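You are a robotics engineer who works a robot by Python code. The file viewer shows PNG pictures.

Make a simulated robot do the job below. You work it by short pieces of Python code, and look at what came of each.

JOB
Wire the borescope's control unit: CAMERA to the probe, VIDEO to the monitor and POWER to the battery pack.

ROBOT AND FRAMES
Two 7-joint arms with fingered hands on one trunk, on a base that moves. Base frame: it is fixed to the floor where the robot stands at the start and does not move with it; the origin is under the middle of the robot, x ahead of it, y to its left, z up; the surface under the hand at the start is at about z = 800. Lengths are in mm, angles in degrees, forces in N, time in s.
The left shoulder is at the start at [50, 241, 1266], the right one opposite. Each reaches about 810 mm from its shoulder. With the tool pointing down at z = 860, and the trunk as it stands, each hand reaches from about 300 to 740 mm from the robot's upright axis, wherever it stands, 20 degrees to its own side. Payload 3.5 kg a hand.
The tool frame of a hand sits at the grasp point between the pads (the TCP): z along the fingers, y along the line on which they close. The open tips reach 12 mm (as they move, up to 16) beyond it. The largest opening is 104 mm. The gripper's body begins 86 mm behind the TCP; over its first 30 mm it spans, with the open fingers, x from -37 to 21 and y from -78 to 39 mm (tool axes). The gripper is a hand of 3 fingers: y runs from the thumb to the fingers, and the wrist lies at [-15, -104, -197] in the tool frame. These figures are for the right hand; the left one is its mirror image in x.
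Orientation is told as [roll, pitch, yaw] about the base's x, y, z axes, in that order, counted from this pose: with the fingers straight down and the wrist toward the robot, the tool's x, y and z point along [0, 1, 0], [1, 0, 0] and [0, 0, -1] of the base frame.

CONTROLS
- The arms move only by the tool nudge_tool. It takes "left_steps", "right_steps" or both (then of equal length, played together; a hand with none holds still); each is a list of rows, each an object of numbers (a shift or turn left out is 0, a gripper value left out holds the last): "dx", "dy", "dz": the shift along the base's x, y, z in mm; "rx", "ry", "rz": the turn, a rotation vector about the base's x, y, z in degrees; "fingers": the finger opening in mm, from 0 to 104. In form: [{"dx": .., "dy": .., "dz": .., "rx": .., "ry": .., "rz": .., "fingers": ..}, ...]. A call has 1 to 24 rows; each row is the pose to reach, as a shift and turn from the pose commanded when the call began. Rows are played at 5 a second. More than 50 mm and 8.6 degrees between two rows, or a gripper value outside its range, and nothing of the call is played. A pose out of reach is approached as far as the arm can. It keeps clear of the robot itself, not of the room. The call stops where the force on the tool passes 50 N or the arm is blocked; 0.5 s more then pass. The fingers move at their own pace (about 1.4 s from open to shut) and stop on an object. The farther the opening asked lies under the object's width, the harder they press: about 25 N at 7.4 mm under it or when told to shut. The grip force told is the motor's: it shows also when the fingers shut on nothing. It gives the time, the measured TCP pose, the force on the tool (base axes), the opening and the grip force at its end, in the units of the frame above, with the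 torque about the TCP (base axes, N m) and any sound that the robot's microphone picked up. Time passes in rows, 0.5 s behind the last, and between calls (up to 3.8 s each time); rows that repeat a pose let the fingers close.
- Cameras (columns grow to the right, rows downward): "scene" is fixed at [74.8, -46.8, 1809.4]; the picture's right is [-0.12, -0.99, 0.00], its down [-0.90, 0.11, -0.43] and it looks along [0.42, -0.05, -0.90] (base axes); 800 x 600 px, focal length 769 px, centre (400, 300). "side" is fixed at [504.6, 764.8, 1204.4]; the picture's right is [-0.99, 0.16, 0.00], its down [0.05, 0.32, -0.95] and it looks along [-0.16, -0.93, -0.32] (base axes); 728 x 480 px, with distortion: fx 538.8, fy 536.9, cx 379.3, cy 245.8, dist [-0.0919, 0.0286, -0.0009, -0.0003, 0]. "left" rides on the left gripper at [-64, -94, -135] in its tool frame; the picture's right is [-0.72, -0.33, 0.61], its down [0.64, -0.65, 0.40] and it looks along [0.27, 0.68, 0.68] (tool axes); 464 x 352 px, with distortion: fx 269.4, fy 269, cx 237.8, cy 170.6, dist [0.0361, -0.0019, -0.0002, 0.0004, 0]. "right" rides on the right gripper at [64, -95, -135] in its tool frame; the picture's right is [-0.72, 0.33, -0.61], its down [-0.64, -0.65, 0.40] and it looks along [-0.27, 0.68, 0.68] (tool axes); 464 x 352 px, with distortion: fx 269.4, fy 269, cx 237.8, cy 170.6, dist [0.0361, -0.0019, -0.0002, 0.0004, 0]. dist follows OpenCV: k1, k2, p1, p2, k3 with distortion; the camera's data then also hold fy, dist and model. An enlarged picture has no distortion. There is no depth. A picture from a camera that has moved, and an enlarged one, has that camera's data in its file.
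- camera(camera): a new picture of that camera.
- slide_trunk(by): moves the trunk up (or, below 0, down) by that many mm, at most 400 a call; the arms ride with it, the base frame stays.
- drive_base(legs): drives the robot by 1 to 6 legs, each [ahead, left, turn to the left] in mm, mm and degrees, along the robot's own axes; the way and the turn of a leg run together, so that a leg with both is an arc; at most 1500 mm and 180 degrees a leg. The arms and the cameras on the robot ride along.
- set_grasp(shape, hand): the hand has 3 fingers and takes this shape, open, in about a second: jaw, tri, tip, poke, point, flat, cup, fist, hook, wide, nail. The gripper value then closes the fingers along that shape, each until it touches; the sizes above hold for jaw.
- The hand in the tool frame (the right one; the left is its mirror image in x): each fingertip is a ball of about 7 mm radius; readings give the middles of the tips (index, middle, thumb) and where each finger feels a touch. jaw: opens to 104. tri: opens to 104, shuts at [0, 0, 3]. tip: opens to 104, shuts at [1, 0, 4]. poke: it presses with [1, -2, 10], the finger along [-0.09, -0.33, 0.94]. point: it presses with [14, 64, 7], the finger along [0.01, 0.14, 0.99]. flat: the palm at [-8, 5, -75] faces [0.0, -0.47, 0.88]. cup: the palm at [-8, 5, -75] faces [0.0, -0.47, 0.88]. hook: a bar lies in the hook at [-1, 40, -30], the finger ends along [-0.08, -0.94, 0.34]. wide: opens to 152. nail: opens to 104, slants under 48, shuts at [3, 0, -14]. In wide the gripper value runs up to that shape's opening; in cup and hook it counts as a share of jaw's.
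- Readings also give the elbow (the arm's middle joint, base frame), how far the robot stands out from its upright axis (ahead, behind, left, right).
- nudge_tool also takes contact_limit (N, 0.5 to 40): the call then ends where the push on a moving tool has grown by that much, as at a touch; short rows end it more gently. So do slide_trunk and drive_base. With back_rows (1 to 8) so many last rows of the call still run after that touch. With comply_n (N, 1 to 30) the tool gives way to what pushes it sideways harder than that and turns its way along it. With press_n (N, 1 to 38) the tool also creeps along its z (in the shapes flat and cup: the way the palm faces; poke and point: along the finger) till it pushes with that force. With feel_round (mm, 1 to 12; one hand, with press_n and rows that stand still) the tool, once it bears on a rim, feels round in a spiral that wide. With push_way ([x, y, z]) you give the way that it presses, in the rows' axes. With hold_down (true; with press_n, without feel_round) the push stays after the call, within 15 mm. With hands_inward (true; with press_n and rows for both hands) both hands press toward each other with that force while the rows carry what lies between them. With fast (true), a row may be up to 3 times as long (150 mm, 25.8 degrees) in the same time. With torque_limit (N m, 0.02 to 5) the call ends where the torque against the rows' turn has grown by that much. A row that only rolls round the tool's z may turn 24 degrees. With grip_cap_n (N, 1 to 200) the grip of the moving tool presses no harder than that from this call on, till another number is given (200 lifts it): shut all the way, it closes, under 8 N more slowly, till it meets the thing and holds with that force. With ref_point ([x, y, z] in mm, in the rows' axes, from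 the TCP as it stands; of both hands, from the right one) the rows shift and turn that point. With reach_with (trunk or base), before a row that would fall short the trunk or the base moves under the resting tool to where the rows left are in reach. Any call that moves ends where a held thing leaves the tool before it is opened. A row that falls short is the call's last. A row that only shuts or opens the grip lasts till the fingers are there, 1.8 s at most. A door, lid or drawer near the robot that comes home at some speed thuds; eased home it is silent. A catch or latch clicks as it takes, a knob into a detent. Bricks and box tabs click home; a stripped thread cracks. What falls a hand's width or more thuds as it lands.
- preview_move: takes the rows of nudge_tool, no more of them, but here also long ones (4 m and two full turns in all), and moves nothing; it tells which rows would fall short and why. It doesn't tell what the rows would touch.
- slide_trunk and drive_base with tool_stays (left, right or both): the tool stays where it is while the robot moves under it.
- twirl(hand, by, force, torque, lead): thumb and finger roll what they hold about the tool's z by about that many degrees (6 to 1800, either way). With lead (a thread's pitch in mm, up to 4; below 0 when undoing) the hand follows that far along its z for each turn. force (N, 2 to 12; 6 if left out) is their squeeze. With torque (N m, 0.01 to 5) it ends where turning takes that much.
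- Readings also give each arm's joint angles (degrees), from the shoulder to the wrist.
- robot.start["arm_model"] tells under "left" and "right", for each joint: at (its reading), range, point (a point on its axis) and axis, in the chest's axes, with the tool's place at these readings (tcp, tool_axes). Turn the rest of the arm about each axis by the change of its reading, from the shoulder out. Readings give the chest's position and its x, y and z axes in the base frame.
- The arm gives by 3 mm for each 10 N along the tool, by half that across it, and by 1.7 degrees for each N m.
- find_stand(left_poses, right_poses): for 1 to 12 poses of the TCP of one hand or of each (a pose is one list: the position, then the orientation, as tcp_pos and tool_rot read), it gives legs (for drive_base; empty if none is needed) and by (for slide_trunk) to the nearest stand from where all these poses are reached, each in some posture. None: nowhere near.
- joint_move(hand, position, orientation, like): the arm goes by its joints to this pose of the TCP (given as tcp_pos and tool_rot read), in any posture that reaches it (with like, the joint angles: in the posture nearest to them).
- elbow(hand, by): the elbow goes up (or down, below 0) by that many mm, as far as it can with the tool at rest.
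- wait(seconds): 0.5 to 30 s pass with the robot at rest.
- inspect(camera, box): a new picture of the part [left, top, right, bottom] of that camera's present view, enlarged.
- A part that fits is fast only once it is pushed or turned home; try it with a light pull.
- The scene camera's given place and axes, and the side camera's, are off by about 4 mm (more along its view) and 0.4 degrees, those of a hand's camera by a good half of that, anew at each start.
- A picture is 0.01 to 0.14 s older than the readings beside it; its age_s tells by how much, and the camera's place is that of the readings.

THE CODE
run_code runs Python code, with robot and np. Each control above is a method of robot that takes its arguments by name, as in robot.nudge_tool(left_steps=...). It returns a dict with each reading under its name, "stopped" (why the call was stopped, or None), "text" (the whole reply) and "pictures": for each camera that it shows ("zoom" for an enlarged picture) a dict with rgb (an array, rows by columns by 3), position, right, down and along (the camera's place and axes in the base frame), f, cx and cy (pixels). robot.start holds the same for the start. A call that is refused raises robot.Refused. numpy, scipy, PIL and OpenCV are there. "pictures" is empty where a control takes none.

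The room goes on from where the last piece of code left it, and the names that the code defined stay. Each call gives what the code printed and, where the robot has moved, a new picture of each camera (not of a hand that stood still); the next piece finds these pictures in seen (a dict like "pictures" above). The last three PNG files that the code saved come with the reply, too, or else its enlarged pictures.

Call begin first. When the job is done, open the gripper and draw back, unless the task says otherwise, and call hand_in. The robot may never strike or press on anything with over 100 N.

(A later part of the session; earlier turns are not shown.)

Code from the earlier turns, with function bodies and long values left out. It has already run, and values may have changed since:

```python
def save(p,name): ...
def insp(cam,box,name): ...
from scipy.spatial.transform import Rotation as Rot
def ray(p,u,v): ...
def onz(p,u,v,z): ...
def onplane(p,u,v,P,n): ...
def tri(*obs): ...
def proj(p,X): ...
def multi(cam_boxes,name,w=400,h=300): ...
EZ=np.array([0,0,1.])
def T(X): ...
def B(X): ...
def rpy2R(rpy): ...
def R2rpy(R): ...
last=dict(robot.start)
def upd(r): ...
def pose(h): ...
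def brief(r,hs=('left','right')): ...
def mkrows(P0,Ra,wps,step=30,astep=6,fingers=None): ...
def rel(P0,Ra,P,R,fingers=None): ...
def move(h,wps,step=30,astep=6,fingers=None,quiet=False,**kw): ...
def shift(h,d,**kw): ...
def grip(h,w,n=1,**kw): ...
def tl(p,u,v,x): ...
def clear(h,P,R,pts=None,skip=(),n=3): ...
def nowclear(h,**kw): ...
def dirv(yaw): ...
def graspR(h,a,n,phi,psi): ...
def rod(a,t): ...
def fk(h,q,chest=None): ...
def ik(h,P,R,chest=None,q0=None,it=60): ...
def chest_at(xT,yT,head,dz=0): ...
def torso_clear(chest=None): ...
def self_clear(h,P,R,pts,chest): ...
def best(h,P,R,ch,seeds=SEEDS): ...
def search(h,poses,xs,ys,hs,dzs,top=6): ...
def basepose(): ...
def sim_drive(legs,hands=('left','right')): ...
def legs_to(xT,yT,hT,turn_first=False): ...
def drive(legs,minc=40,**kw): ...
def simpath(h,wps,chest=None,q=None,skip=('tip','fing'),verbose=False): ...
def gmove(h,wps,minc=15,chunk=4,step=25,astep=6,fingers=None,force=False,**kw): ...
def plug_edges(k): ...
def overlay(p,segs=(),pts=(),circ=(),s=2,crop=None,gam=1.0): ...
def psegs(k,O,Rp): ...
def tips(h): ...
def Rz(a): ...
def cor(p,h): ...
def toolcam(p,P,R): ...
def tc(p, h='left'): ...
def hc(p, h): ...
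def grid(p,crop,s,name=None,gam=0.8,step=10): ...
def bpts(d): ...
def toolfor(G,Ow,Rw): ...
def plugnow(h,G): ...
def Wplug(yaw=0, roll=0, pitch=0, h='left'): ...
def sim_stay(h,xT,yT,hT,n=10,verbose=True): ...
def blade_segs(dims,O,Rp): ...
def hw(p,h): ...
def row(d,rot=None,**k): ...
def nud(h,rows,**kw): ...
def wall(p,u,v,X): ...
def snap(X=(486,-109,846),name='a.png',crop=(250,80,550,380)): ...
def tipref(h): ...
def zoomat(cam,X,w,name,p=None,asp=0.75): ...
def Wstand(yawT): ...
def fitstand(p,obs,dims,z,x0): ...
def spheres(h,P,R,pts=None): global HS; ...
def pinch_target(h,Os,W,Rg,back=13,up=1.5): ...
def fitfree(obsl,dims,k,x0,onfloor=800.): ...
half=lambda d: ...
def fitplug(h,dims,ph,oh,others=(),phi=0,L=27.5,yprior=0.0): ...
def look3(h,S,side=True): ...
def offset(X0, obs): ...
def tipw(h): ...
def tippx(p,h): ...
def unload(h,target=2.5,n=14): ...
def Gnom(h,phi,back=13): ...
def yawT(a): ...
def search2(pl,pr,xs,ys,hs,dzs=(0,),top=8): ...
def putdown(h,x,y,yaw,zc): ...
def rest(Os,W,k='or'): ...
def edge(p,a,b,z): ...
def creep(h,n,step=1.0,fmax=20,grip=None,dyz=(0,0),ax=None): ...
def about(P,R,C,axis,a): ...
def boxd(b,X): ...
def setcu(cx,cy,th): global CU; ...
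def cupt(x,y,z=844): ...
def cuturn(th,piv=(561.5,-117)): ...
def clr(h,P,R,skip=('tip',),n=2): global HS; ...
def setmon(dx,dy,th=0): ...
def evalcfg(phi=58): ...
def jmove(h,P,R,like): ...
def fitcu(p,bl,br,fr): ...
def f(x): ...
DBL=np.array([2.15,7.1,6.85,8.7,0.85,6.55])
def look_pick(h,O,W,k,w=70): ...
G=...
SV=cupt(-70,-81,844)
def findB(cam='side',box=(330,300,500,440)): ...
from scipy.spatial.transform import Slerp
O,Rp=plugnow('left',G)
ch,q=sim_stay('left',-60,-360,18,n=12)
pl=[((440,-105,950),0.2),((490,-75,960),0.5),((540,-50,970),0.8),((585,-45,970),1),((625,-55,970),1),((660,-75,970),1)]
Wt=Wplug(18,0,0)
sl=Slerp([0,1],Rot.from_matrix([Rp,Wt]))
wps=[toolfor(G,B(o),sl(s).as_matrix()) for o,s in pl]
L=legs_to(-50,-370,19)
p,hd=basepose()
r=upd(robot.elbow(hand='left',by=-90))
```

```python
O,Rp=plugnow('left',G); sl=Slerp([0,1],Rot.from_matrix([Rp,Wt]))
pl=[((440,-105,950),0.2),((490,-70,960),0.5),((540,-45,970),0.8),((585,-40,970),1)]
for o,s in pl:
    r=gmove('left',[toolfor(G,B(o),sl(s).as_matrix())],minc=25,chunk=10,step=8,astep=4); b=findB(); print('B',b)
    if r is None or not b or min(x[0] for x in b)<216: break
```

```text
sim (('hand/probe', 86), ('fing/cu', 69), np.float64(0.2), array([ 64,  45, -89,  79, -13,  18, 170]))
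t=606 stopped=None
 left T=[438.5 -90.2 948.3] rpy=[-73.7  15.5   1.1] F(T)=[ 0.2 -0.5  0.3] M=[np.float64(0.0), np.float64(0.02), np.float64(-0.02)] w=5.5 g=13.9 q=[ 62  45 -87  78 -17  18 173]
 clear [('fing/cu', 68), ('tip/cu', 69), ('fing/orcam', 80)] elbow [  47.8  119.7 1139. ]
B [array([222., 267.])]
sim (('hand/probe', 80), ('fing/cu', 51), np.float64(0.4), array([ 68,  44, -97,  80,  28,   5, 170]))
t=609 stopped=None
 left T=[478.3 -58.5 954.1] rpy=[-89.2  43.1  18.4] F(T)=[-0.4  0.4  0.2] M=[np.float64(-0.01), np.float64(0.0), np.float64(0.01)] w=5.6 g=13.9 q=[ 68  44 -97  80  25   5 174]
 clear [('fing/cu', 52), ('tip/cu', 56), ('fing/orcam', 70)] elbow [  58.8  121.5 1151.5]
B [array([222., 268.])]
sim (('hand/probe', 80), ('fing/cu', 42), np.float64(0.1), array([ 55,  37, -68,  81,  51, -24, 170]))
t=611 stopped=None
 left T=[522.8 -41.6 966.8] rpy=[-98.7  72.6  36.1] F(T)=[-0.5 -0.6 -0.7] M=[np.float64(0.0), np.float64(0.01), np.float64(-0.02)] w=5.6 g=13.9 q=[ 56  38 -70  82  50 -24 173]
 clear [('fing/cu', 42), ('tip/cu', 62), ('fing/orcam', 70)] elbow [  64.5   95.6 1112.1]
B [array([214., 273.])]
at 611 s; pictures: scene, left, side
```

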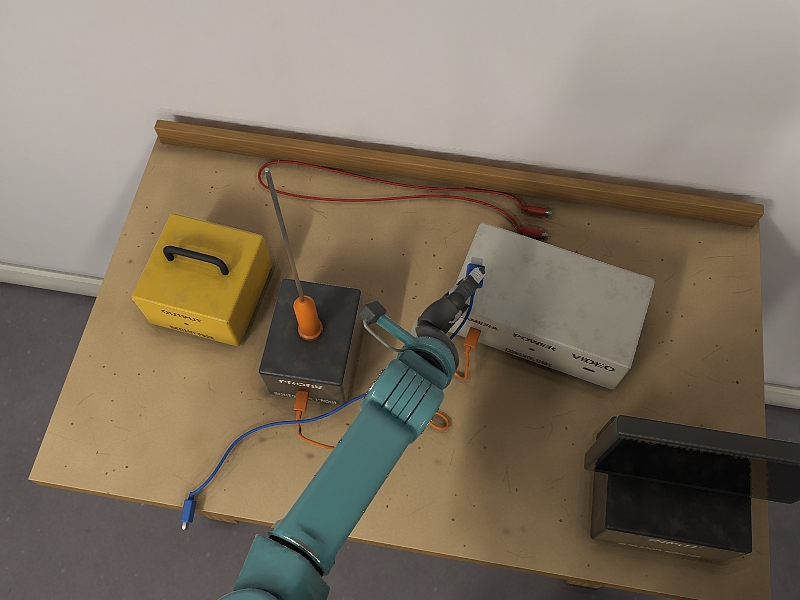

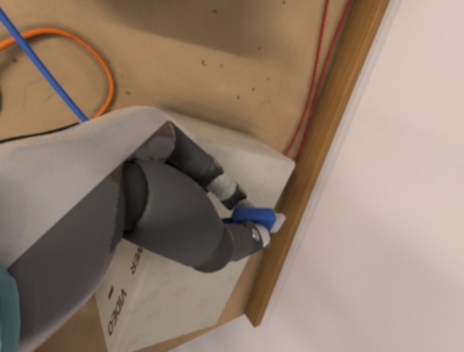

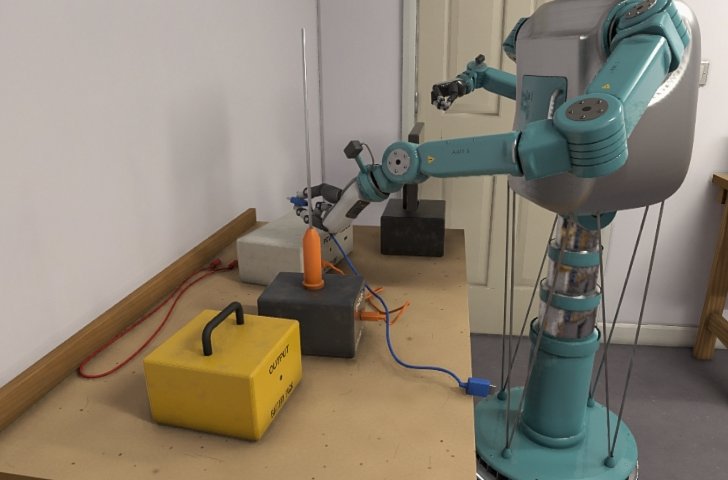

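```python
for i in range(4):
    r=nud('left',[row([3.2*k,-2.4*k,0]) for k in range(1,6)],contact_limit=2); b=findB(); print('B',b)
    if r['stopped'] or not b: break
```

```text
t=614 stopped=None
 left T=[537.7 -53.9 966. ] rpy=[-98.6  72.5  36. ] F(T)=[-0.4 -0.7 -0.5] M=[np.float64(-0.01), np.float64(0.03), np.float64(0.0)] w=5.3 g=14.0 q=[ 52  32 -60  78  50 -28 165]
   left_touch [[-1.6, 4.5, 3.7], None, [0.1, -6.2, 3.2]]
B [array([206., 313.])]
t=616 stopped=None
 left T=[555.  -65.7 965.7] rpy=[-98.7  72.4  35.8] F(T)=[-0.8  1.4  0. ] M=[np.float64(0.02), np.float64(0.01), np.float64(-0.01)] w=5.3 g=14.0 q=[ 49  26 -52  74  50 -32 157]
   left_touch [[-0.7, 3.4, 3.9], None, [0.2, -6.7, 2.9]]
B [array([201., 281.])]
t=618 stopped=None
 left T=[570.1 -77.6 966.6] rpy=[-98.8  72.5  35.8] F(T)=[-1.3 -0.6 -0.2] M=[np.float64(0.03), np.float64(-0.02), np.float64(-0.01)] w=5.3 g=14.0 q=[ 49  21 -48  70  48 -34 154]
   left_touch [[-1.4, 4.2, 3.5], None, [0.1, -6.7, 3.2]]
B [array([205., 253.])]
t=620 stopped=None
 left T=[586.  -91.4 965.8] rpy=[-98.8  72.5  35.8] F(T)=[-0.6  0.1 -0.6] M=[np.float64(0.0), np.float64(0.03), np.float64(0.03)] w=5.3 g=14.1 q=[ 51  17 -48  65  48 -33 152]
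   left_touch [[-0.8, 3.5, 3.8], None, [0.2, -7.0, 3.1]]
B [array([201., 227.])]
at 620 s; pictures: scene, left, side
```

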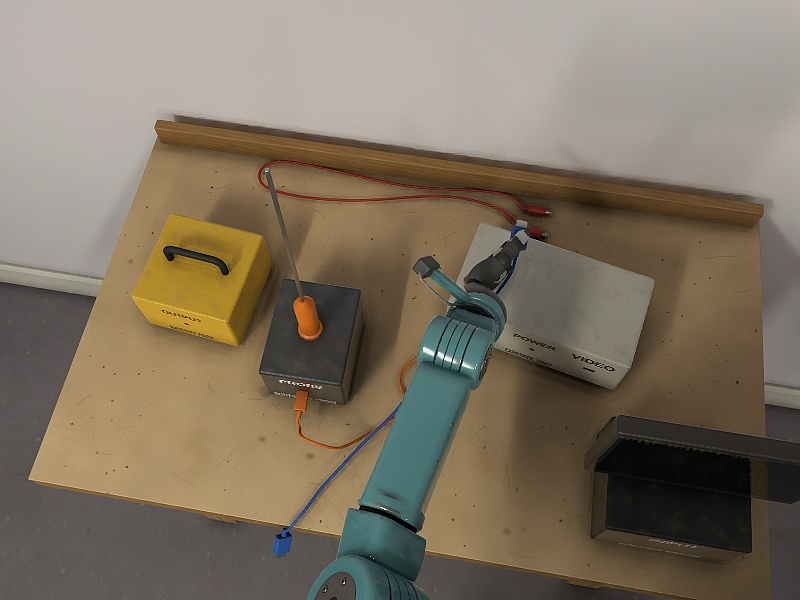

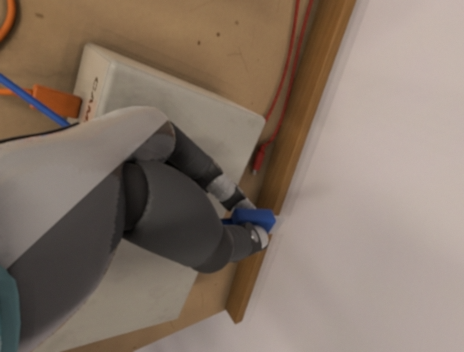

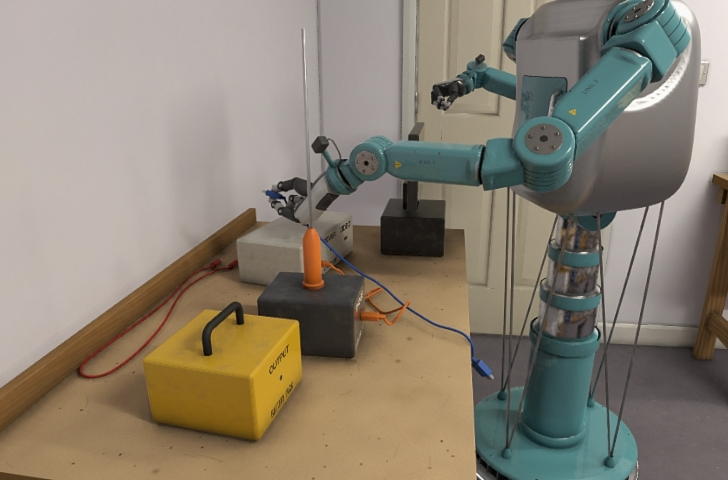

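```python
def Apose(rel_T,yaw,pitch):
    Wq=Wplug(yaw,0,pitch); return toolfor(G,B(rel_T)+38*Wq[:,0],Wq)
O,Rp=plugnow('left',G); print(T(O-38*Rp[:,0]))
hoist=[Apose((520,-70,1075),10,0),Apose((460,-30,1165),0,0),Apose((390,30,1245),-5,0),Apose((330,110,1315),-10,0),Apose((315,225,1345),-10,0)]
print(simpath('left',hoist,verbose=True))
```

```text
[565.5 -93.7 960.6]
[576.9 -85.9 987.5] [ 50  20 -46  72  47 -40 159] 0 ('hand/cu', 73) ('fing/cu', 51) [ 106.3   23.9 1072. ]
[ 567.8  -80.5 1009.2] [ 51  22 -44  77  47 -46 165] 0 ('hand/cu', 98) ('fing/cu', 76) [ 102.5   33.6 1076.2]
[ 558.7  -75.  1030.9] [ 51  23 -42  82  49 -52 170] 0 ('cam/rod', 95) ('fing/cu', 100) [ 100.4   42.3 1081.8]
[ 549.5  -69.5 1052.6] [ 49  20 -33  85  47 -62 170] 0 ('cam/rod', 87) ('fing/cu', 124) [ 100.9   29.8 1071.6]
[ 540.4  -64.1 1074.3] [ 47  16 -23  88  44 -72 170] 0 ('cam/rod', 79) ('fing/cu', 149) [ 107.    12.  1063.9]
[ 528.6  -56.8 1092.3] [ 48  18 -22  91  48 -76 169] 0 ('cam/rod', 70) ('fing/rod', 155) [ 103.9   23.1 1069.1]
[ 516.7  -49.5 1110.3] [ 49  20 -20  93  51 -79 167] 0 ('cam/rod', 62) ('fing/rod', 145) [ 101.4   33.7 1075.2]
[ 504.9  -42.3 1128.3] [ 50  22 -19  94  55 -82 166] 0 ('cam/rod', 56) ('fing/rod', 136) [  99.3   43.7 1082. ]
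[ 493.   -35.  1146.3] [ 51  24 -17  96  59 -85 165] 0 ('cam/rod', 52) ('fing/rod', 128) [  97.7   53.2 1089.7]
[ 481.1  -27.7 1164.3] [ 53  25 -15  96  62 -88 164] 0 ('cam/rod', 50) ('fing/rod', 120) [  96.6   62.1 1098.1]
[ 467.2  -16.1 1180.3] [ 54  27 -13  97  65 -91 164] 0 ('cam/rod', 54) ('fing/rod', 112) [  92.2   71.8 1105. ]
[ 453.2   -4.5 1196.3] [ 55  29 -11  98  69 -93 163] 0 ('cam/rod', 64) ('fing/rod', 107) [  88.1   81.1 1112.5]
[ 439.2    7.2 1212.3] [ 56  31 -10  98  72 -96 163] 0 ('cam/rod', 79) ('fing/rod', 104) [  84.2   89.9 1120.8]
[ 425.2   18.8 1228.3] [ 58  33  -8  98  75 -99 162] 0 ('cam/rod', 97) ('fing/rod', 104) [  80.6   98.2 1129.8]
[ 411.3   30.4 1244.3] [  59   35   -6   97   78 -101  162] 0 ('hand/rod', 108) ('fing/rod', 104) [  77.1  106.  1139.4]
[ 399.3   46.1 1258.3] [  61   37   -4   95   80 -104  160] 0 ('hand/rod', 112) ('fing/rod', 100) [  73.5  113.7 1150. ]
[ 387.2   61.7 1272.3] [  63   38   -3   93   83 -106  158] 0 ('hand/rod', 119) ('fing/rod', 98) [  70.1  120.9 1161.3]
[ 375.2   77.3 1286.3] [  66   40   -2   90   85 -109  156] 0 ('hand/rod', 130) ('fing/rod', 97) [  66.9  127.4 1173.5]
[ 363.2   92.9 1300.3] [  68   42   -2   86   87 -111  154] 0 ('hand/rod', 143) ('fing/rod', 101) [  63.8  133.4 1186.7]
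[ 351.2  108.6 1314.3] [  72   45   -5   82   91 -112  152] 0 ('hand/rod', 159) ('fing/rod', 110) [  52.1  144.  1204.4]
[ 348.2  131.6 1320.3] [  75   48   -8   76   92 -112  147] 0 ('hand/rod', 166) ('tip/rod', 109) [  45.9  149.7 1219.7]
[ 345.2  154.6 1326.3] [  80   50  -12   69   92 -112  143] 0 ('hand/rod', 177) ('tip/rod', 113) [  40.9  154.  1236.8]
[ 342.2  177.6 1332.3] [  85   51  -17   61   93 -112  137] 0 ('hand/rod', 189) ('tip/rod', 120) [  37.4  156.6 1256.4]
[ 339.2  200.6 1338.3] [  92   52  -24   51   93 -113  131] 0 ('hand/rod', 204) ('tip/rod', 130) [  36.3  156.5 1279.7]
[ 336.2  223.6 1344.3] [ 102   51  -35   37   94 -113  122] 0 ('hand/rod', 219) ('tip/rod', 144) [  38.4  151.9 1311.5]
(('cam/rod', 50), ('fing/cu', 51), np.float64(0.1), array([ 102,   51,  -35,   37,   94, -113,  122]))
at 620 s; pictures: none, as the robot has not moved
```

```python
hoist=[Apose((515,-75,1075),10,10),Apose((455,-45,1165),3,20),Apose((385,15,1245),-5,30),Apose((330,110,1315),-10,35),Apose((315,225,1345),-10,35)]
print(simpath('left',hoist))
r=gmove('left',hoist[:2],minc=35,chunk=12,step=10,astep=3,contact_limit=3)
print(findB())
```

```text
(('hand/cu', 67), ('fing/cu', 45), np.float64(0.1), array([ 65,  52,   5,  61, 105, -93, 114]))
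sim (('hand/cu', 67), ('fing/cu', 45), np.float64(0.0), array([ 39,  28, -15, 108,  57, -64, 161]))
t=633 stopped=None
 left T=[ 476.1  -39.7 1172.6] rpy=[-151.    73.6  -15.4] F(T)=[ 0.3  0.2 -0.6] M=[np.float64(-0.02), np.float64(-0.03), np.float64(-0.05)] w=5.3 g=13.9 q=[ 38  20  -8 108  53 -72 155]
 clear [('cam/rod', 90), ('hand/rod', 132), ('fing/rod', 133)] elbow [  58.5   28.4 1038.8]
[array([206., 169.])]
at 633 s; pictures: scene, left, side
```

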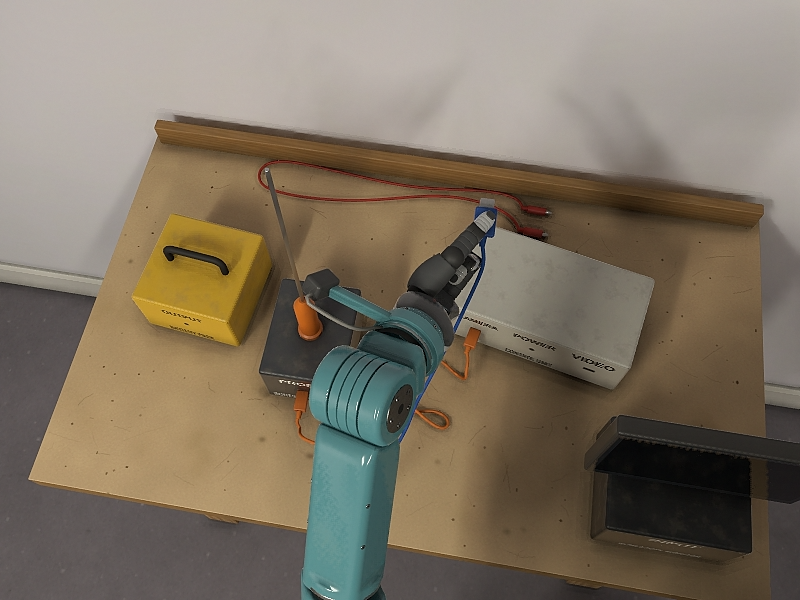

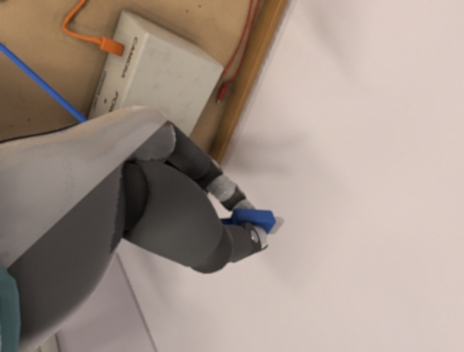

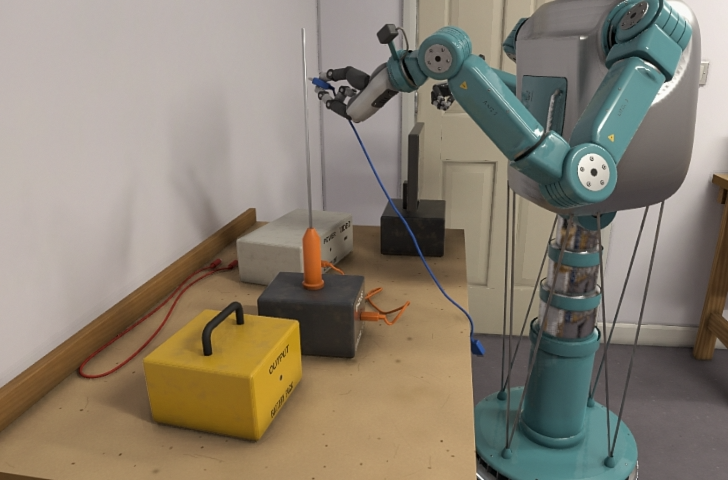

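```python
r=gmove('left',[hoist[2],Apose((345,60,1315),-10,35)],minc=35,chunk=12,step=10,astep=3,contact_limit=3)
print(findB(box=(330,200,500,440)))
```

```text
sim (('cam/rod', 93), ('fing/rod', 103), np.float64(0.0), array([ 45,  35,  14, 104,  91, -83, 139]))
t=647 stopped=None
 left T=[ 361.8   58.7 1324.9] rpy=[-150.1   58.6  -27.4] F(T)=[ 0.2 -0.2 -0.1] M=[np.float64(-0.02), np.float64(0.01), np.float64(0.0)] w=5.2 g=14.2 q=[ 45  35  14 104  90 -83 139]
 clear [('fing/rod', 107), ('hand/rod', 129), ('tip/rod', 134)] elbow [  32.2   99.5 1093. ]
[array([264.,  10.]), array([262.,  14.]), array([260.,  22.]), array([258.,  26.])]
at 647 s; pictures: scene, left, side
```

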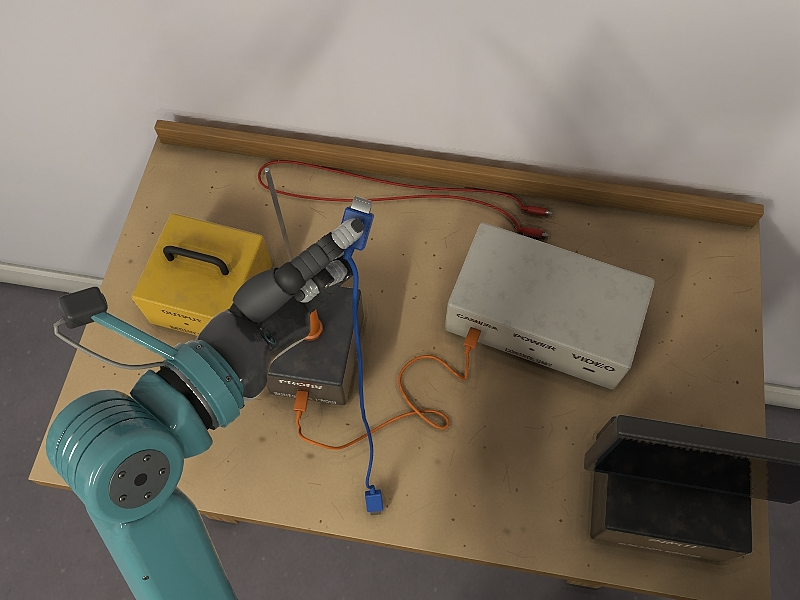

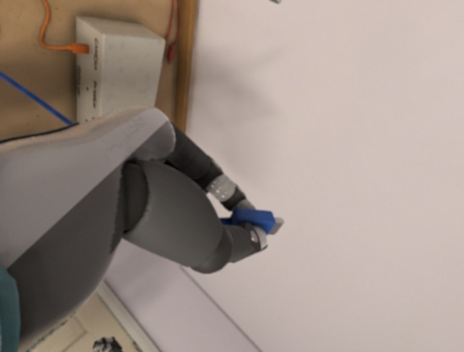

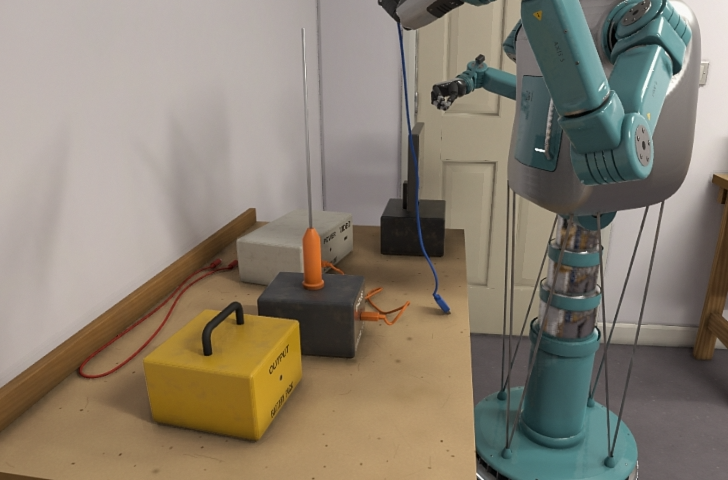

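```python
r=gmove('left',[Apose((345,65,1350),-10,35),Apose((335,90,1385),-10,35),Apose((335,270,1385),-10,35)],minc=35,chunk=24,step=7,astep=3)
upd(robot.wait(seconds=3))
pa=robot.camera(camera='scene')['pictures']['scene']; pc=robot.camera(camera='side')['pictures']['side']
```

```text
sim (('hand/rod', 134), ('fing/rod', 112), np.float64(1.6), array([ 105,   46,   -7,   11,   84, -101,   92]))
t=658 stopped=None
 left T=[ 354.1  264.3 1399.2] rpy=[-150.7   58.4  -28.2] F(T)=[-0.2  0.  -0.1] M=[np.float64(0.01), np.float64(0.0), np.float64(0.0)] w=5.0 g=14.3 q=[ 107   45   -8   10   84 -102   92]
 clear [('fing/rod', 183), ('tip/rod', 188), ('hand/rod', 224)] elbow [  49.2  141.1 1333.5]
at 662 s; pictures: scene, left, side
```

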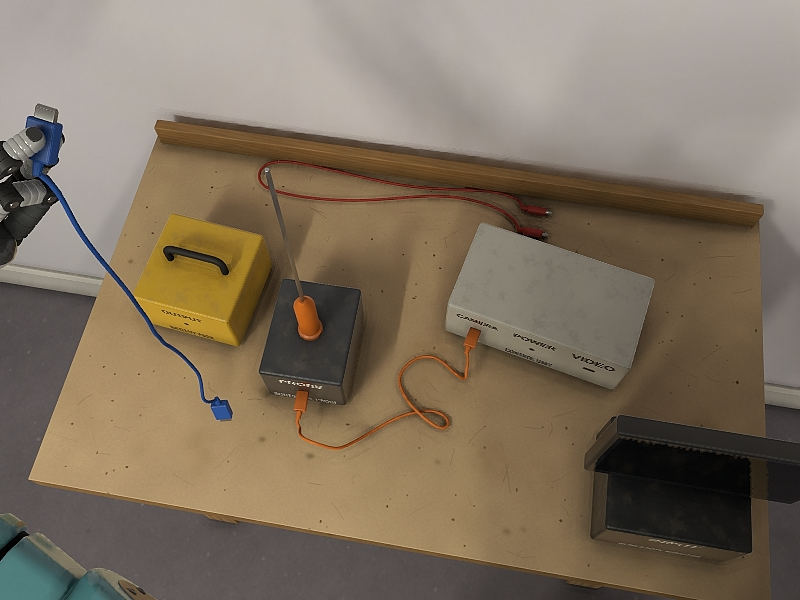

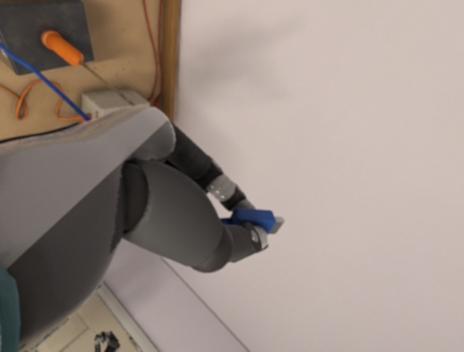

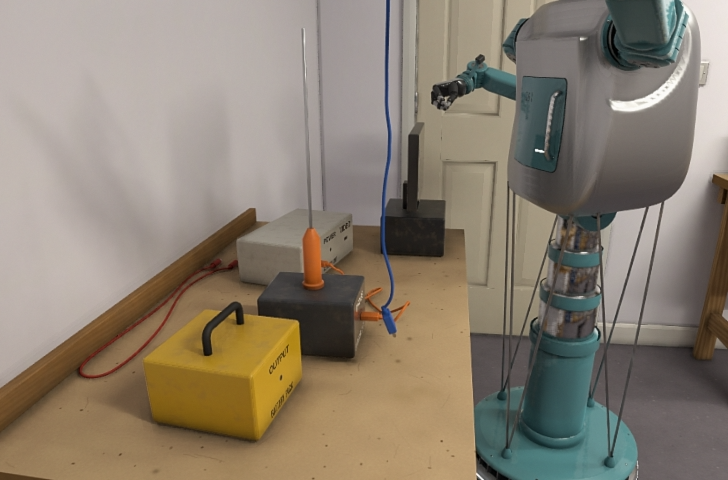

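```python
X,e=tri((pa,222,410),(pc,389,321)); print(T(X),e); Xn,e=tri((pa,225,421),(pc,395,337)); print(T(Xn),e)
drop=Xn[2]-800; O,Rp=plugnow('left',G); relA=T(O-38*Rp[:,0]); print(relA,drop)
lay=[Apose(relA+[0,0,-drop+3],-10,35),Apose(relA+[5,-50,-drop-8],-10,35),Apose(relA+[10,-110,-drop-32],-10,35)]
r=gmove('left',lay,minc=35,chunk=24,step=7,astep=3)
```

```text
[330.7 242.6 882. ] [1.1 1.1]
[323.  241.8 858.4] [0.6 0.6]
[ 336.6  265.4 1387.4] 58.43506674045648
sim (('hand/rod', 126), ('fing/rod', 69), np.float64(69.4), array([  98,   38,   -4,    5,   84, -107,   80]))
NOT MOVED
at 662 s; pictures: none, as the robot has not moved
```

```python
r=nud('left',[row([-1*k,0.5*k,-5.5*k]) for k in range(1,11)])
lay=[Apose(relA+[-10,-45,-drop-8],-10,35),Apose(relA+[0,-110,-drop-32],-10,35)]
r=gmove('left',lay,minc=35,chunk=24,step=7,astep=3)
```

```text
t=666 stopped=None
 left T=[ 344.   269.2 1342.6] rpy=[-150.6   58.4  -28.1] F(T)=[-0.7 -0.  -0.6] M=[np.float64(0.0), np.float64(-0.03), np.float64(0.01)] w=4.9 g=14.1 q=[  83   49   -1   33   96 -100   99]
   left_touch [[-0.8, 4.0, 3.8], None, [1.9, -6.8, 2.9]]
sim (('hand/rod', 140), ('fing/rod', 89), np.float64(0.1), array([ 47,  45,  12,  83, 102, -84, 122]))
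t=670 stopped=None
 left T=[ 353.3  155.2 1308.8] rpy=[-150.6   58.5  -28.1] F(T)=[ 0.   0.  -0.1] M=[np.float64(-0.01), np.float64(0.02), np.float64(-0.03)] w=5.6 g=14.0 q=[ 47  43  15  83 100 -86 122]
 clear [('fing/rod', 90), ('tip/rod', 95), ('hand/rod', 142)] elbow [  11.4  129.3 1123.6]
at 670 s; pictures: scene, left, side
```

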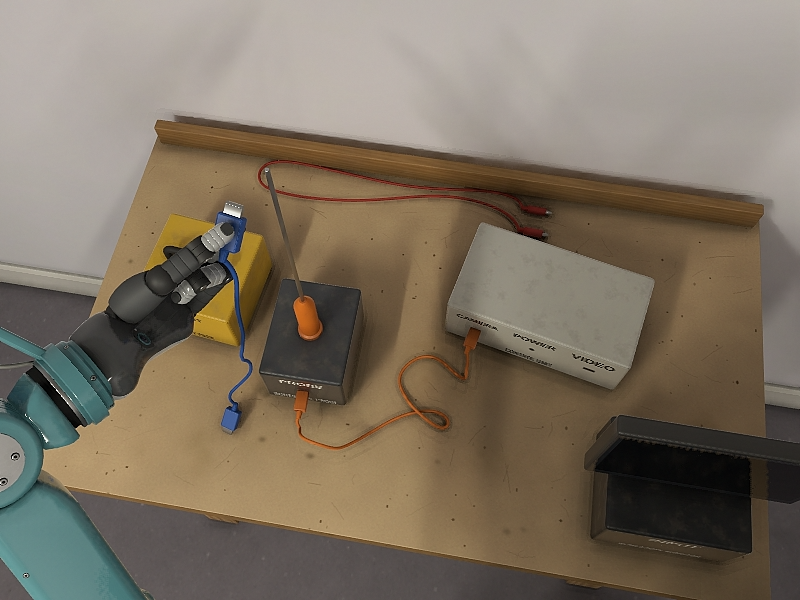

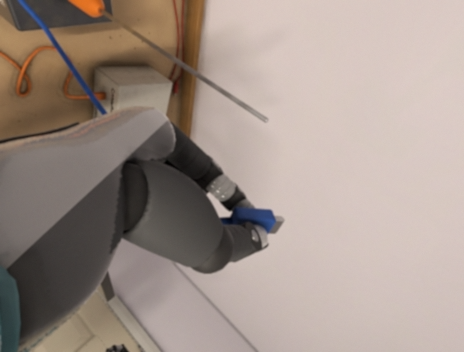

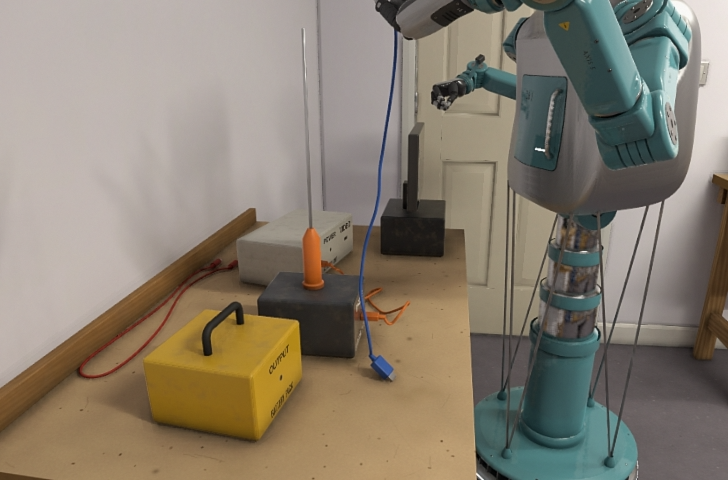

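```python
lay=[Apose((350,60,1255),-10,30),Apose((365,-35,1195),-12,22),Apose((390,-120,1110),-12,12),Apose((405,-170,1010),-12,3),Apose((410,-185,930),-12,0)]
print(simpath('left',lay))
r=gmove('left',lay[:3],minc=25,chunk=24,step=8,astep=3); print(findB())
```

```text
(('hand/screen', 47), ('fing/screen', 44), np.float64(0.0), array([ 24,  17, -29,  97,  52, -63, 148]))
sim (('hand/screen', 119), ('fing/rod', 84), np.float64(0.0), array([ 30,  26, -15, 117,  64, -74, 155]))
t=684 stopped=None
 left T=[ 410.9 -121.9 1113.6] rpy=[-152.8   81.5  -32.5] F(T)=[0.5 0.8 0. ] M=[np.float64(-0.05), np.float64(0.03), np.float64(0.03)] w=4.5 g=13.6 q=[ 30  26 -15 116  65 -73 154]
 clear [('fing/screen', 89), ('tip/screen', 103), ('hand/screen', 120)] elbow [  18.4   43.2 1030.2]
[array([337., 217.])]
at 684 s; pictures: scene, left, side
```

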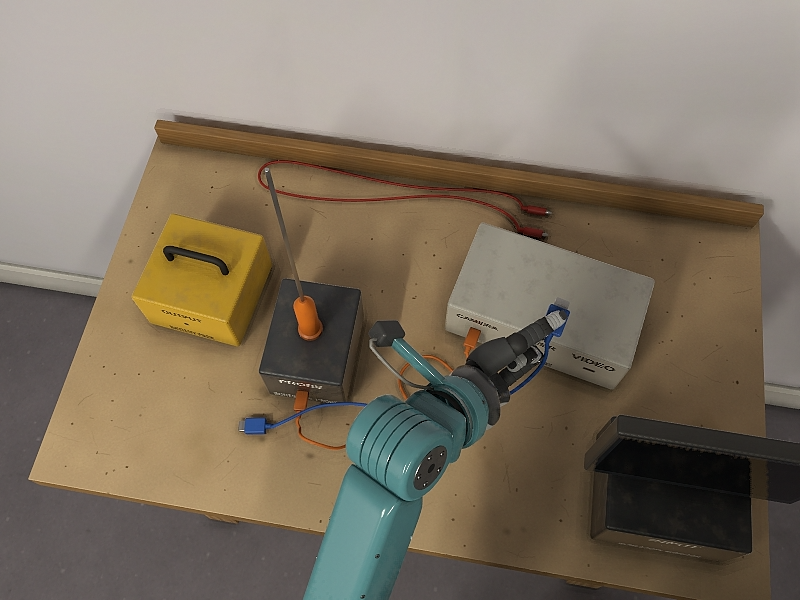

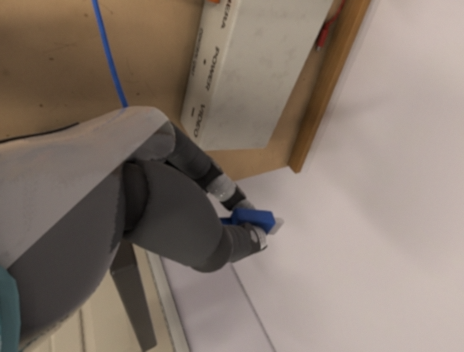

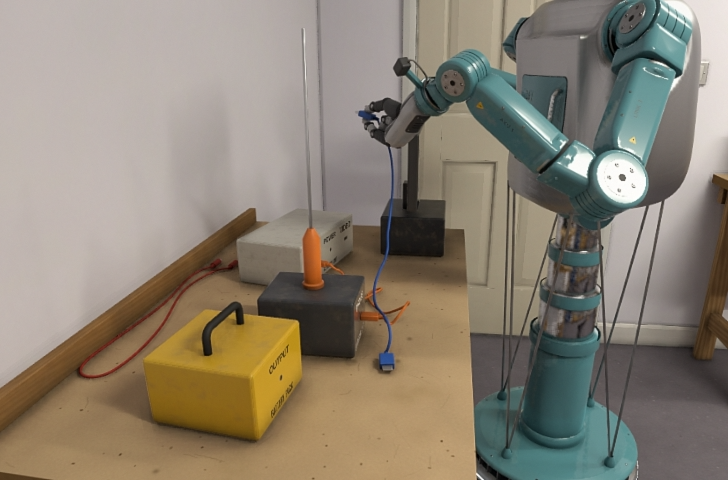

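```python
r=gmove('left',lay[3:]+[Apose((412,-197,885),-12,0)],minc=20,chunk=10,step=8,astep=3); print(findB(),last['left_fingertips'])
P,R=pose('left'); O,Rp=plugnow('left',G)
pa=zoomat('scene',O-12*Rp[:,0],55,'a.png'); grid(pa,[0,0,800,600],1,'a.png',0.7)
pb=insp('left',[220,180,300,250],'b.png'); grid(pb,[0,0,464,352],2,'b.png',0.7)
pc=zoomat('side',O-12*Rp[:,0],45,'c.png'); grid(pc,[0,0,728,480],1,'c.png',0.6)
```

```text
sim (('hand/screen', 35), ('tip/cu', 31), np.float64(0.0), array([ 22,  14, -31,  89,  52, -56, 142]))
t=692 stopped=None
 left T=[ 432.1 -198.4  884.1] rpy=[ 40.6  86.4 161.5] F(T)=[-0.  -0.3 -0.2] M=[np.float64(0.02), np.float64(0.02), np.float64(0.03)] w=4.5 g=13.7 q=[ 22  14 -30  90  51 -57 142]
 clear [('tip/cu', 31), ('hand/screen', 35), ('fing/mon', 39)] elbow [  8.9 -36.1 986.7]
[array([337., 214.])] [[-1.3, 7.3, 3.3], [8.7, -1.1, -58.9], [1.4, -11.9, 3.3]]
at 692 s; pictures: scene, left, side, a.png, b.png, c.png
```

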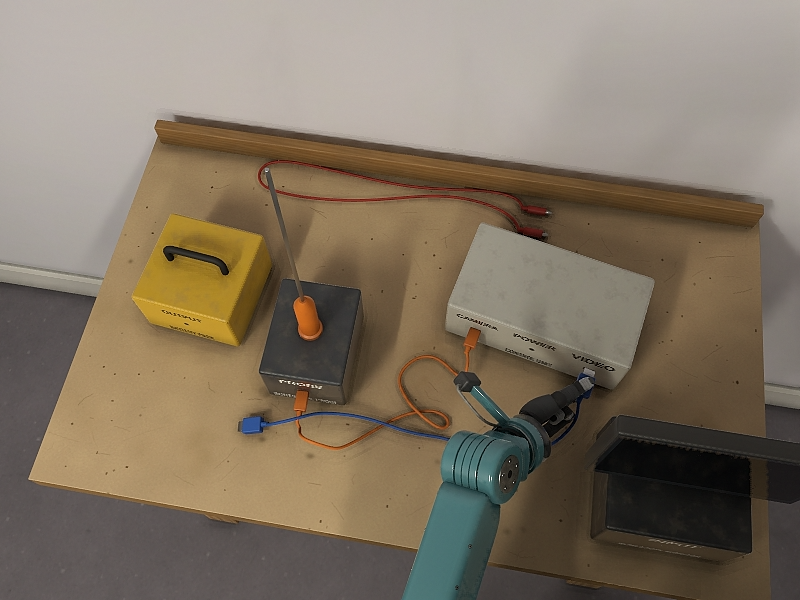

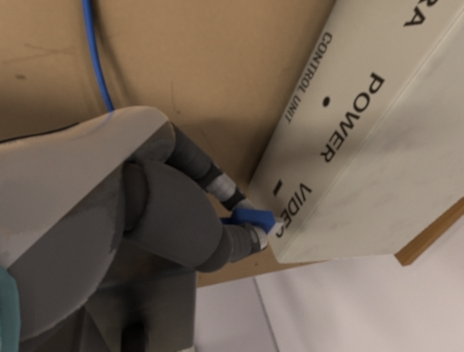

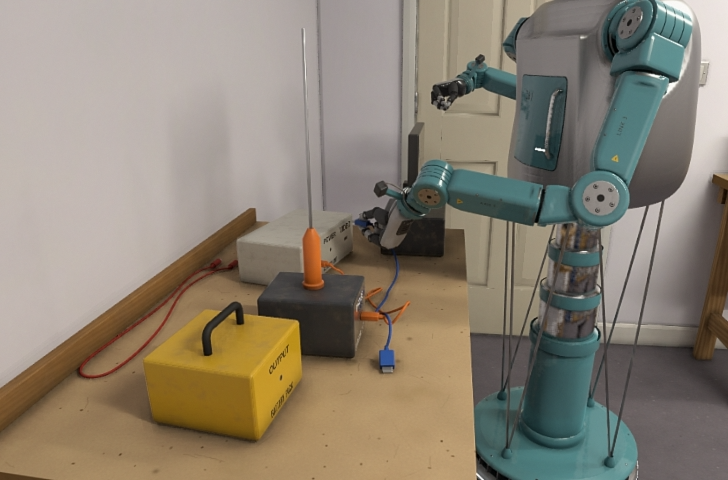

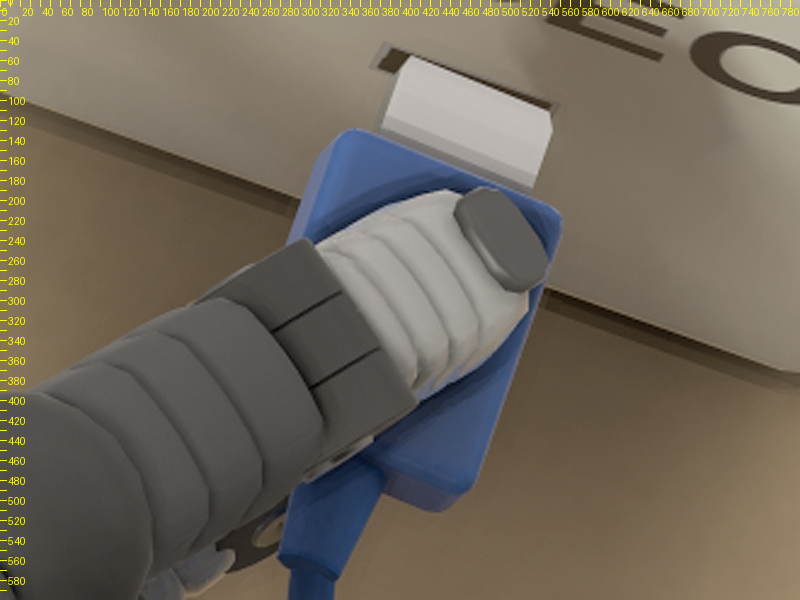

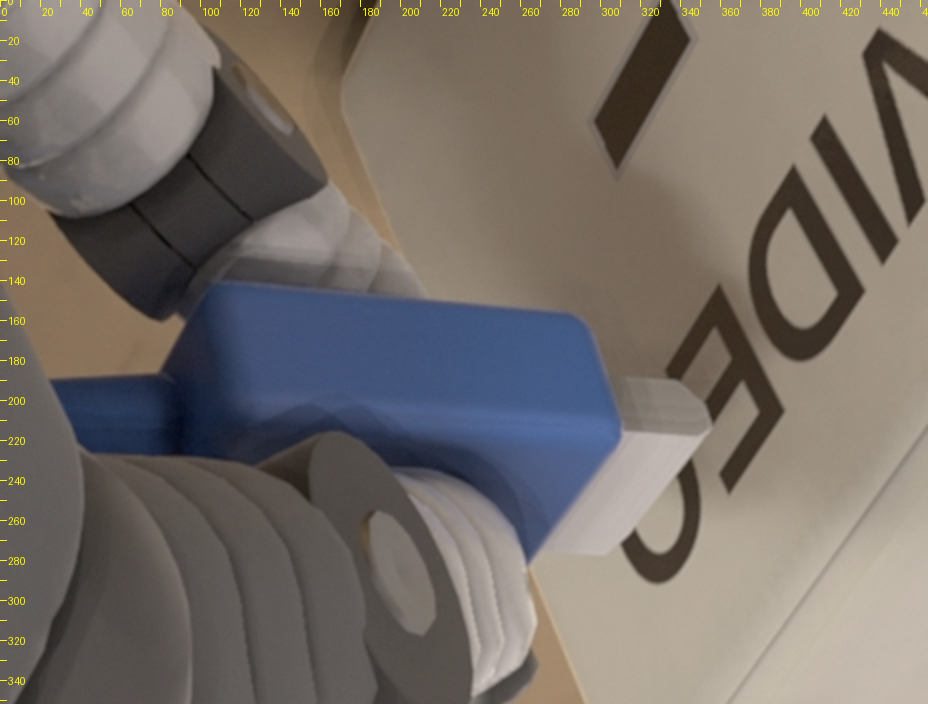

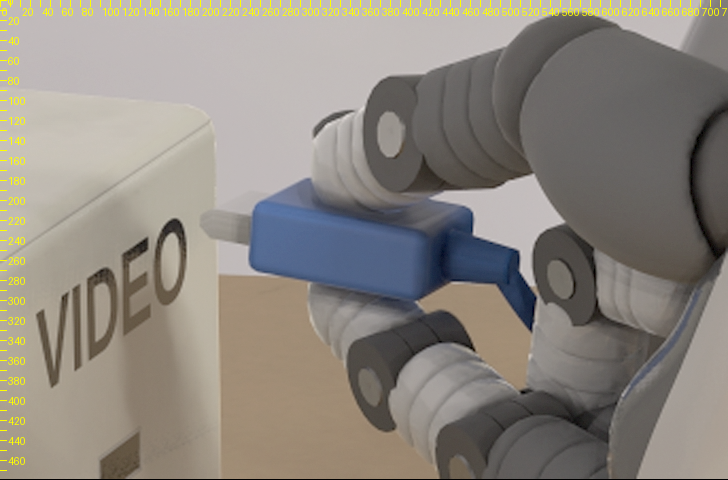

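```python
G=fitplug('left',DBL,hc(pb,'left'),{'c+':(339,189.5),'t+':(353,202),'t-':(356.5,211.5),'c-':(352.5,217.5),'C-':(303,277.5)},
  [(toolcam(pa,P,R),{'t-':(411,56),'T-':(550,112),'c-':(399,70),'C-':(553,131),'rel':(308,570)}),
   (toolcam(pc,P,R),{'c-':(210,209),'c+':(210,238),'t+':(200,226),'t-':(201,216),'C-':(247,190),'rel':(516,268)})],phi=60,yprior=-1.8)
O,Rp=plugnow('left',G); print(T(O),T(Rp[:,0])*100,T(Rp[:,1])*100)
for t in last['left_fingertips']: print(G[1].T@(np.array(t)-G[0]))
overlay(hc(pb,'left'),psegs('bl',*G),gam=0.7).save('b.png'); overlay(pc,psegs('bl',O,Rp),s=1,gam=0.7).save('c.png')
PV,RV=toolfor(G,B(SV),Wplug(CU[2],0,0)); print(T(RV[:,2])*100,clr('left',PV,RV,n=4),clear('left',PV,RV,None,skip=('tip',)))
hold=(B(cupt(-5,-75,902)),yawT(65))
print(simpath('right',[(B([330,-640,1180]),yawT(30)),(B([480,-420,1150]),yawT(55)),(hold[0]+100*EZ,hold[1]),(hold[0]+12*EZ,hold[1])],verbose=True))
```

```text
O [-6.8 -3.5 14.4] shifts [ 0.9 -0.2 -2.1 -0. ] res 2.5 a [-48.1 -13.8  86.6] n [-13.8  98.7   8.1] phi 61.0 pinch in plug [-13.2   1.6  -0.7]
[ 447.5 -203.2  886.6] [ 97.  -23.1   7.7] [  9.    4.9 -99.5]
[-13.7   9.   -0.1]
[-71.2  -5.7  22.6]
[-12.4 -10.3  -0.9]
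[ 74.5 -66.3  -8.1] [('fing/cu', 16), ('hand/screen', 27), ('hand/table', 27), ('fing/mon', 31)] [('fing/table', 7), ('fing/cu', 16), ('hand/screen', 27)]
[ 274.6 -733.  1097.4] [-51  30  78 115 124 -81   2] 0 ('upper/screen', 280) ('tip/screen', 271) [ -63.9 -808.8 1119.1]
[ 278.8 -725.8 1103.8] [-51  31  80 118 122 -80   3] 0 ('upper/screen', 280) ('tip/screen', 264) [ -59.6 -814.6 1124.6]
[ 283.1 -718.7 1110.1] [-52  33  81 121 121 -79   3] 0 ('upper/screen', 280) ('tip/screen', 257) [ -54.5 -820.9 1130.5]
[ 287.4 -711.5 1116.5] [-52  35  83 124 119 -79   4] 0 ('upper/screen', 280) ('tip/screen', 250) [ -48.5 -827.4 1136.9]
[ 291.6 -704.4 1122.8] [-53  37  84 126 117 -78   5] 0 ('upper/screen', 280) ('tip/screen', 243) [ -41.3 -834.1 1143.8]
[ 295.9 -697.2 1129.2] [-54  40  86 129 115 -78   6] 0 ('upper/screen', 280) ('tip/screen', 237) [ -33.1 -841.  1151.3]
[ 300.2 -690.1 1135.5] [-54  42  88 131 113 -78   8] 0 ('upper/screen', 280) ('tip/screen', 231) [ -23.1 -848.3 1159.7]
[ 304.4 -682.9 1141.9] [-55  45  90 133 111 -78  10] 0 ('upper/screen', 280) ('fing/screen', 225) [ -12.2 -855.1 1168.2]
[ 308.7 -675.8 1148.2] [-56  48  92 135 109 -78  11] 0 ('upper/screen', 280) ('fing/screen', 219) [   0.3 -861.6 1177.3]
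[ 312.9 -668.6 1154.6] [-56  52  94 137 107 -79  13] 0 ('hand/screen', 275) ('fing/screen', 214) [  14.3 -867.6 1187. ]
[ 317.2 -661.5 1161. ] [-57  55  96 139 106 -80  15] 0 ('hand/screen', 269) ('fing/screen', 209) [  29.9 -872.9 1197.2]
[ 321.5 -654.3 1167.3] [-58  59  98 140 104 -81  17] 0 ('hand/screen', 263) ('fing/screen', 204) [  47.2 -877.1 1207.9]
[ 325.7 -647.2 1173.7] [-58  63 100 141 102 -83  19] 0 ('hand/screen', 258) ('fing/screen', 199) [  66.1 -880.  1219. ]
[ 330. -640. 1180.] [-59  68 102 141 101 -85  20] 3 ('hand/screen', 254) ('fing/screen', 197) [  88.1 -881.2 1231.5]
[ 343.6 -620.  1177.3] [-60  73  99 142  98 -82  23] 0 ('hand/screen', 237) ('fing/screen', 178) [ 108.9 -880.4 1241.6]
[ 357.3 -600.  1174.5] [-61  77  98 141  96 -79  24] 0 ('hand/screen', 223) ('fing/screen', 162) [ 132.2 -877.2 1252.3]
[ 370.9 -580.  1171.8] [-62  82  96 139  94 -77  25] 0 ('hand/screen', 211) ('tip/screen', 148) [ 155.6 -871.8 1262.3]
[ 384.5 -560.  1169.1] [-64  87  94 137  93 -75  26] 0 ('hand/screen', 200) ('tip/screen', 136) [ 178.8 -864.1 1271.4]
[ 398.2 -540.  1166.4] [-64  92  92 134  91 -72  26] 0 ('hand/screen', 192) ('tip/screen', 127) [ 201.1 -854.3 1279.6]
[ 411.8 -520.  1163.6] [-64  97  89 131  90 -70  26] 0 ('hand/screen', 186) ('tip/screen', 121) [ 222.2 -842.8 1287.6]
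[ 425.5 -500.  1160.9] [-64 102  87 128  90 -68  25] 0 ('hand/screen', 183) ('tip/screen', 120) [ 241.9 -829.6 1295.5]
[ 439.1 -480.  1158.2] [-64 106  85 124  90 -65  24] 0 ('hand/screen', 183) ('tip/screen', 122) [ 260.2 -815.  1303. ]
[ 452.7 -460.  1155.5] [-64 111  83 120  90 -63  22] 0 ('hand/screen', 186) ('tip/screen', 127) [ 277.1 -799.1 1310.3]
[ 466.4 -440.  1152.7] [-64 115  81 116  91 -60  19] 0 ('hand/screen', 189) ('tip/screen', 136) [ 292.6 -781.7 1317.2]
[ 480. -420. 1150.] [-64 120  79 111  93 -58  17] 0 ('cam/screen', 193) ('tip/screen', 146) [ 306.7 -763.1 1323.7]
[ 485.4 -402.  1136.5] [-64 124  76 109  92 -54  17] 0 ('cam/screen', 180) ('tip/screen', 145) [ 316.6 -748.4 1327.4]
[ 490.7 -384.  1123.1] [-64 127  73 107  92 -51  17] 0 ('cam/screen', 168) ('tip/screen', 145) [ 326.  -732.2 1331.2]
[ 496.1 -366.  1109.6] [-64 131  70 105  92 -47  18] 0 ('cam/screen', 157) ('fing/screen', 147) [ 334.8 -714.5 1334.7]
[ 501.4 -348.  1096.2] [-64 135  67 102  93 -44  17] 0 ('cam/screen', 146) ('fing/screen', 148) [ 342.9 -695.3 1338.1]
[ 506.8 -330.  1082.7] [-64 140  63  98  94 -40  17] 0 ('cam/screen', 136) ('fing/screen', 150) [ 349.9 -674.3 1341.6]
[ 512.2 -312.  1069.3] [-64 144  60  95  97 -36  15] 0 ('cam/screen', 126) ('fing/screen', 151) [ 355.7 -651.6 1344.8]
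[ 517.5 -294.  1055.8] [-64 144  57  96  94 -30  17] 17 ('cam/screen', 113) ('fing/screen', 147) [ 355.9 -652.1 1343.7]
[ 522.9 -276.  1042.4] [-64 144  55  97  91 -25  20] 36 ('cam/screen', 101) ('fing/screen', 144) [ 356.  -652.6 1342.7]
[ 528.3 -258.  1028.9] [-64 144  53  98  88 -21  23] 55 ('cam/screen', 92) ('fing/screen', 142) [ 356.2 -653.1 1341.9]
[ 533.6 -240.  1015.5] [-64 144  51  99  84 -18  26] 75 ('cam/screen', 84) ('fing/screen', 139) [ 356.2 -653.5 1341.2]
[ 539. -222. 1002.] [-64 144  50 100  79 -15  30] 96 ('cam/screen', 77) ('fing/screen', 136) [ 356.3 -653.8 1340.6]
[ 539. -222.  980.] [-64 144  48 101  72 -14  37] 105 ('cam/screen', 65) ('fing/screen', 130) [ 356.4 -654.4 1339.7]
[ 539. -222.  958.] [-64 144  50 103  66 -22  43] 119 ('cam/screen', 61) ('fing/screen', 122) [ 356.3 -653.8 1340.6]
[ 539. -222.  936.] [-64 144  47 105  58 -20  50] 130 ('cam/screen', 46) ('fing/screen', 115) [ 356.4 -654.5 1339.5]
[ 539. -222.  914.] [-64 144  45 107  47 -20  60] 142 ('cam/screen', 32) ('fing/screen', 109) [ 356.5 -655.2 1338.5]
(('cam/screen', 32), ('fing/screen', 109), np.float64(142.0), array([-64, 144,  45, 107,  47, -20,  60]))
at 692 s; pictures: b.png, c.png
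```

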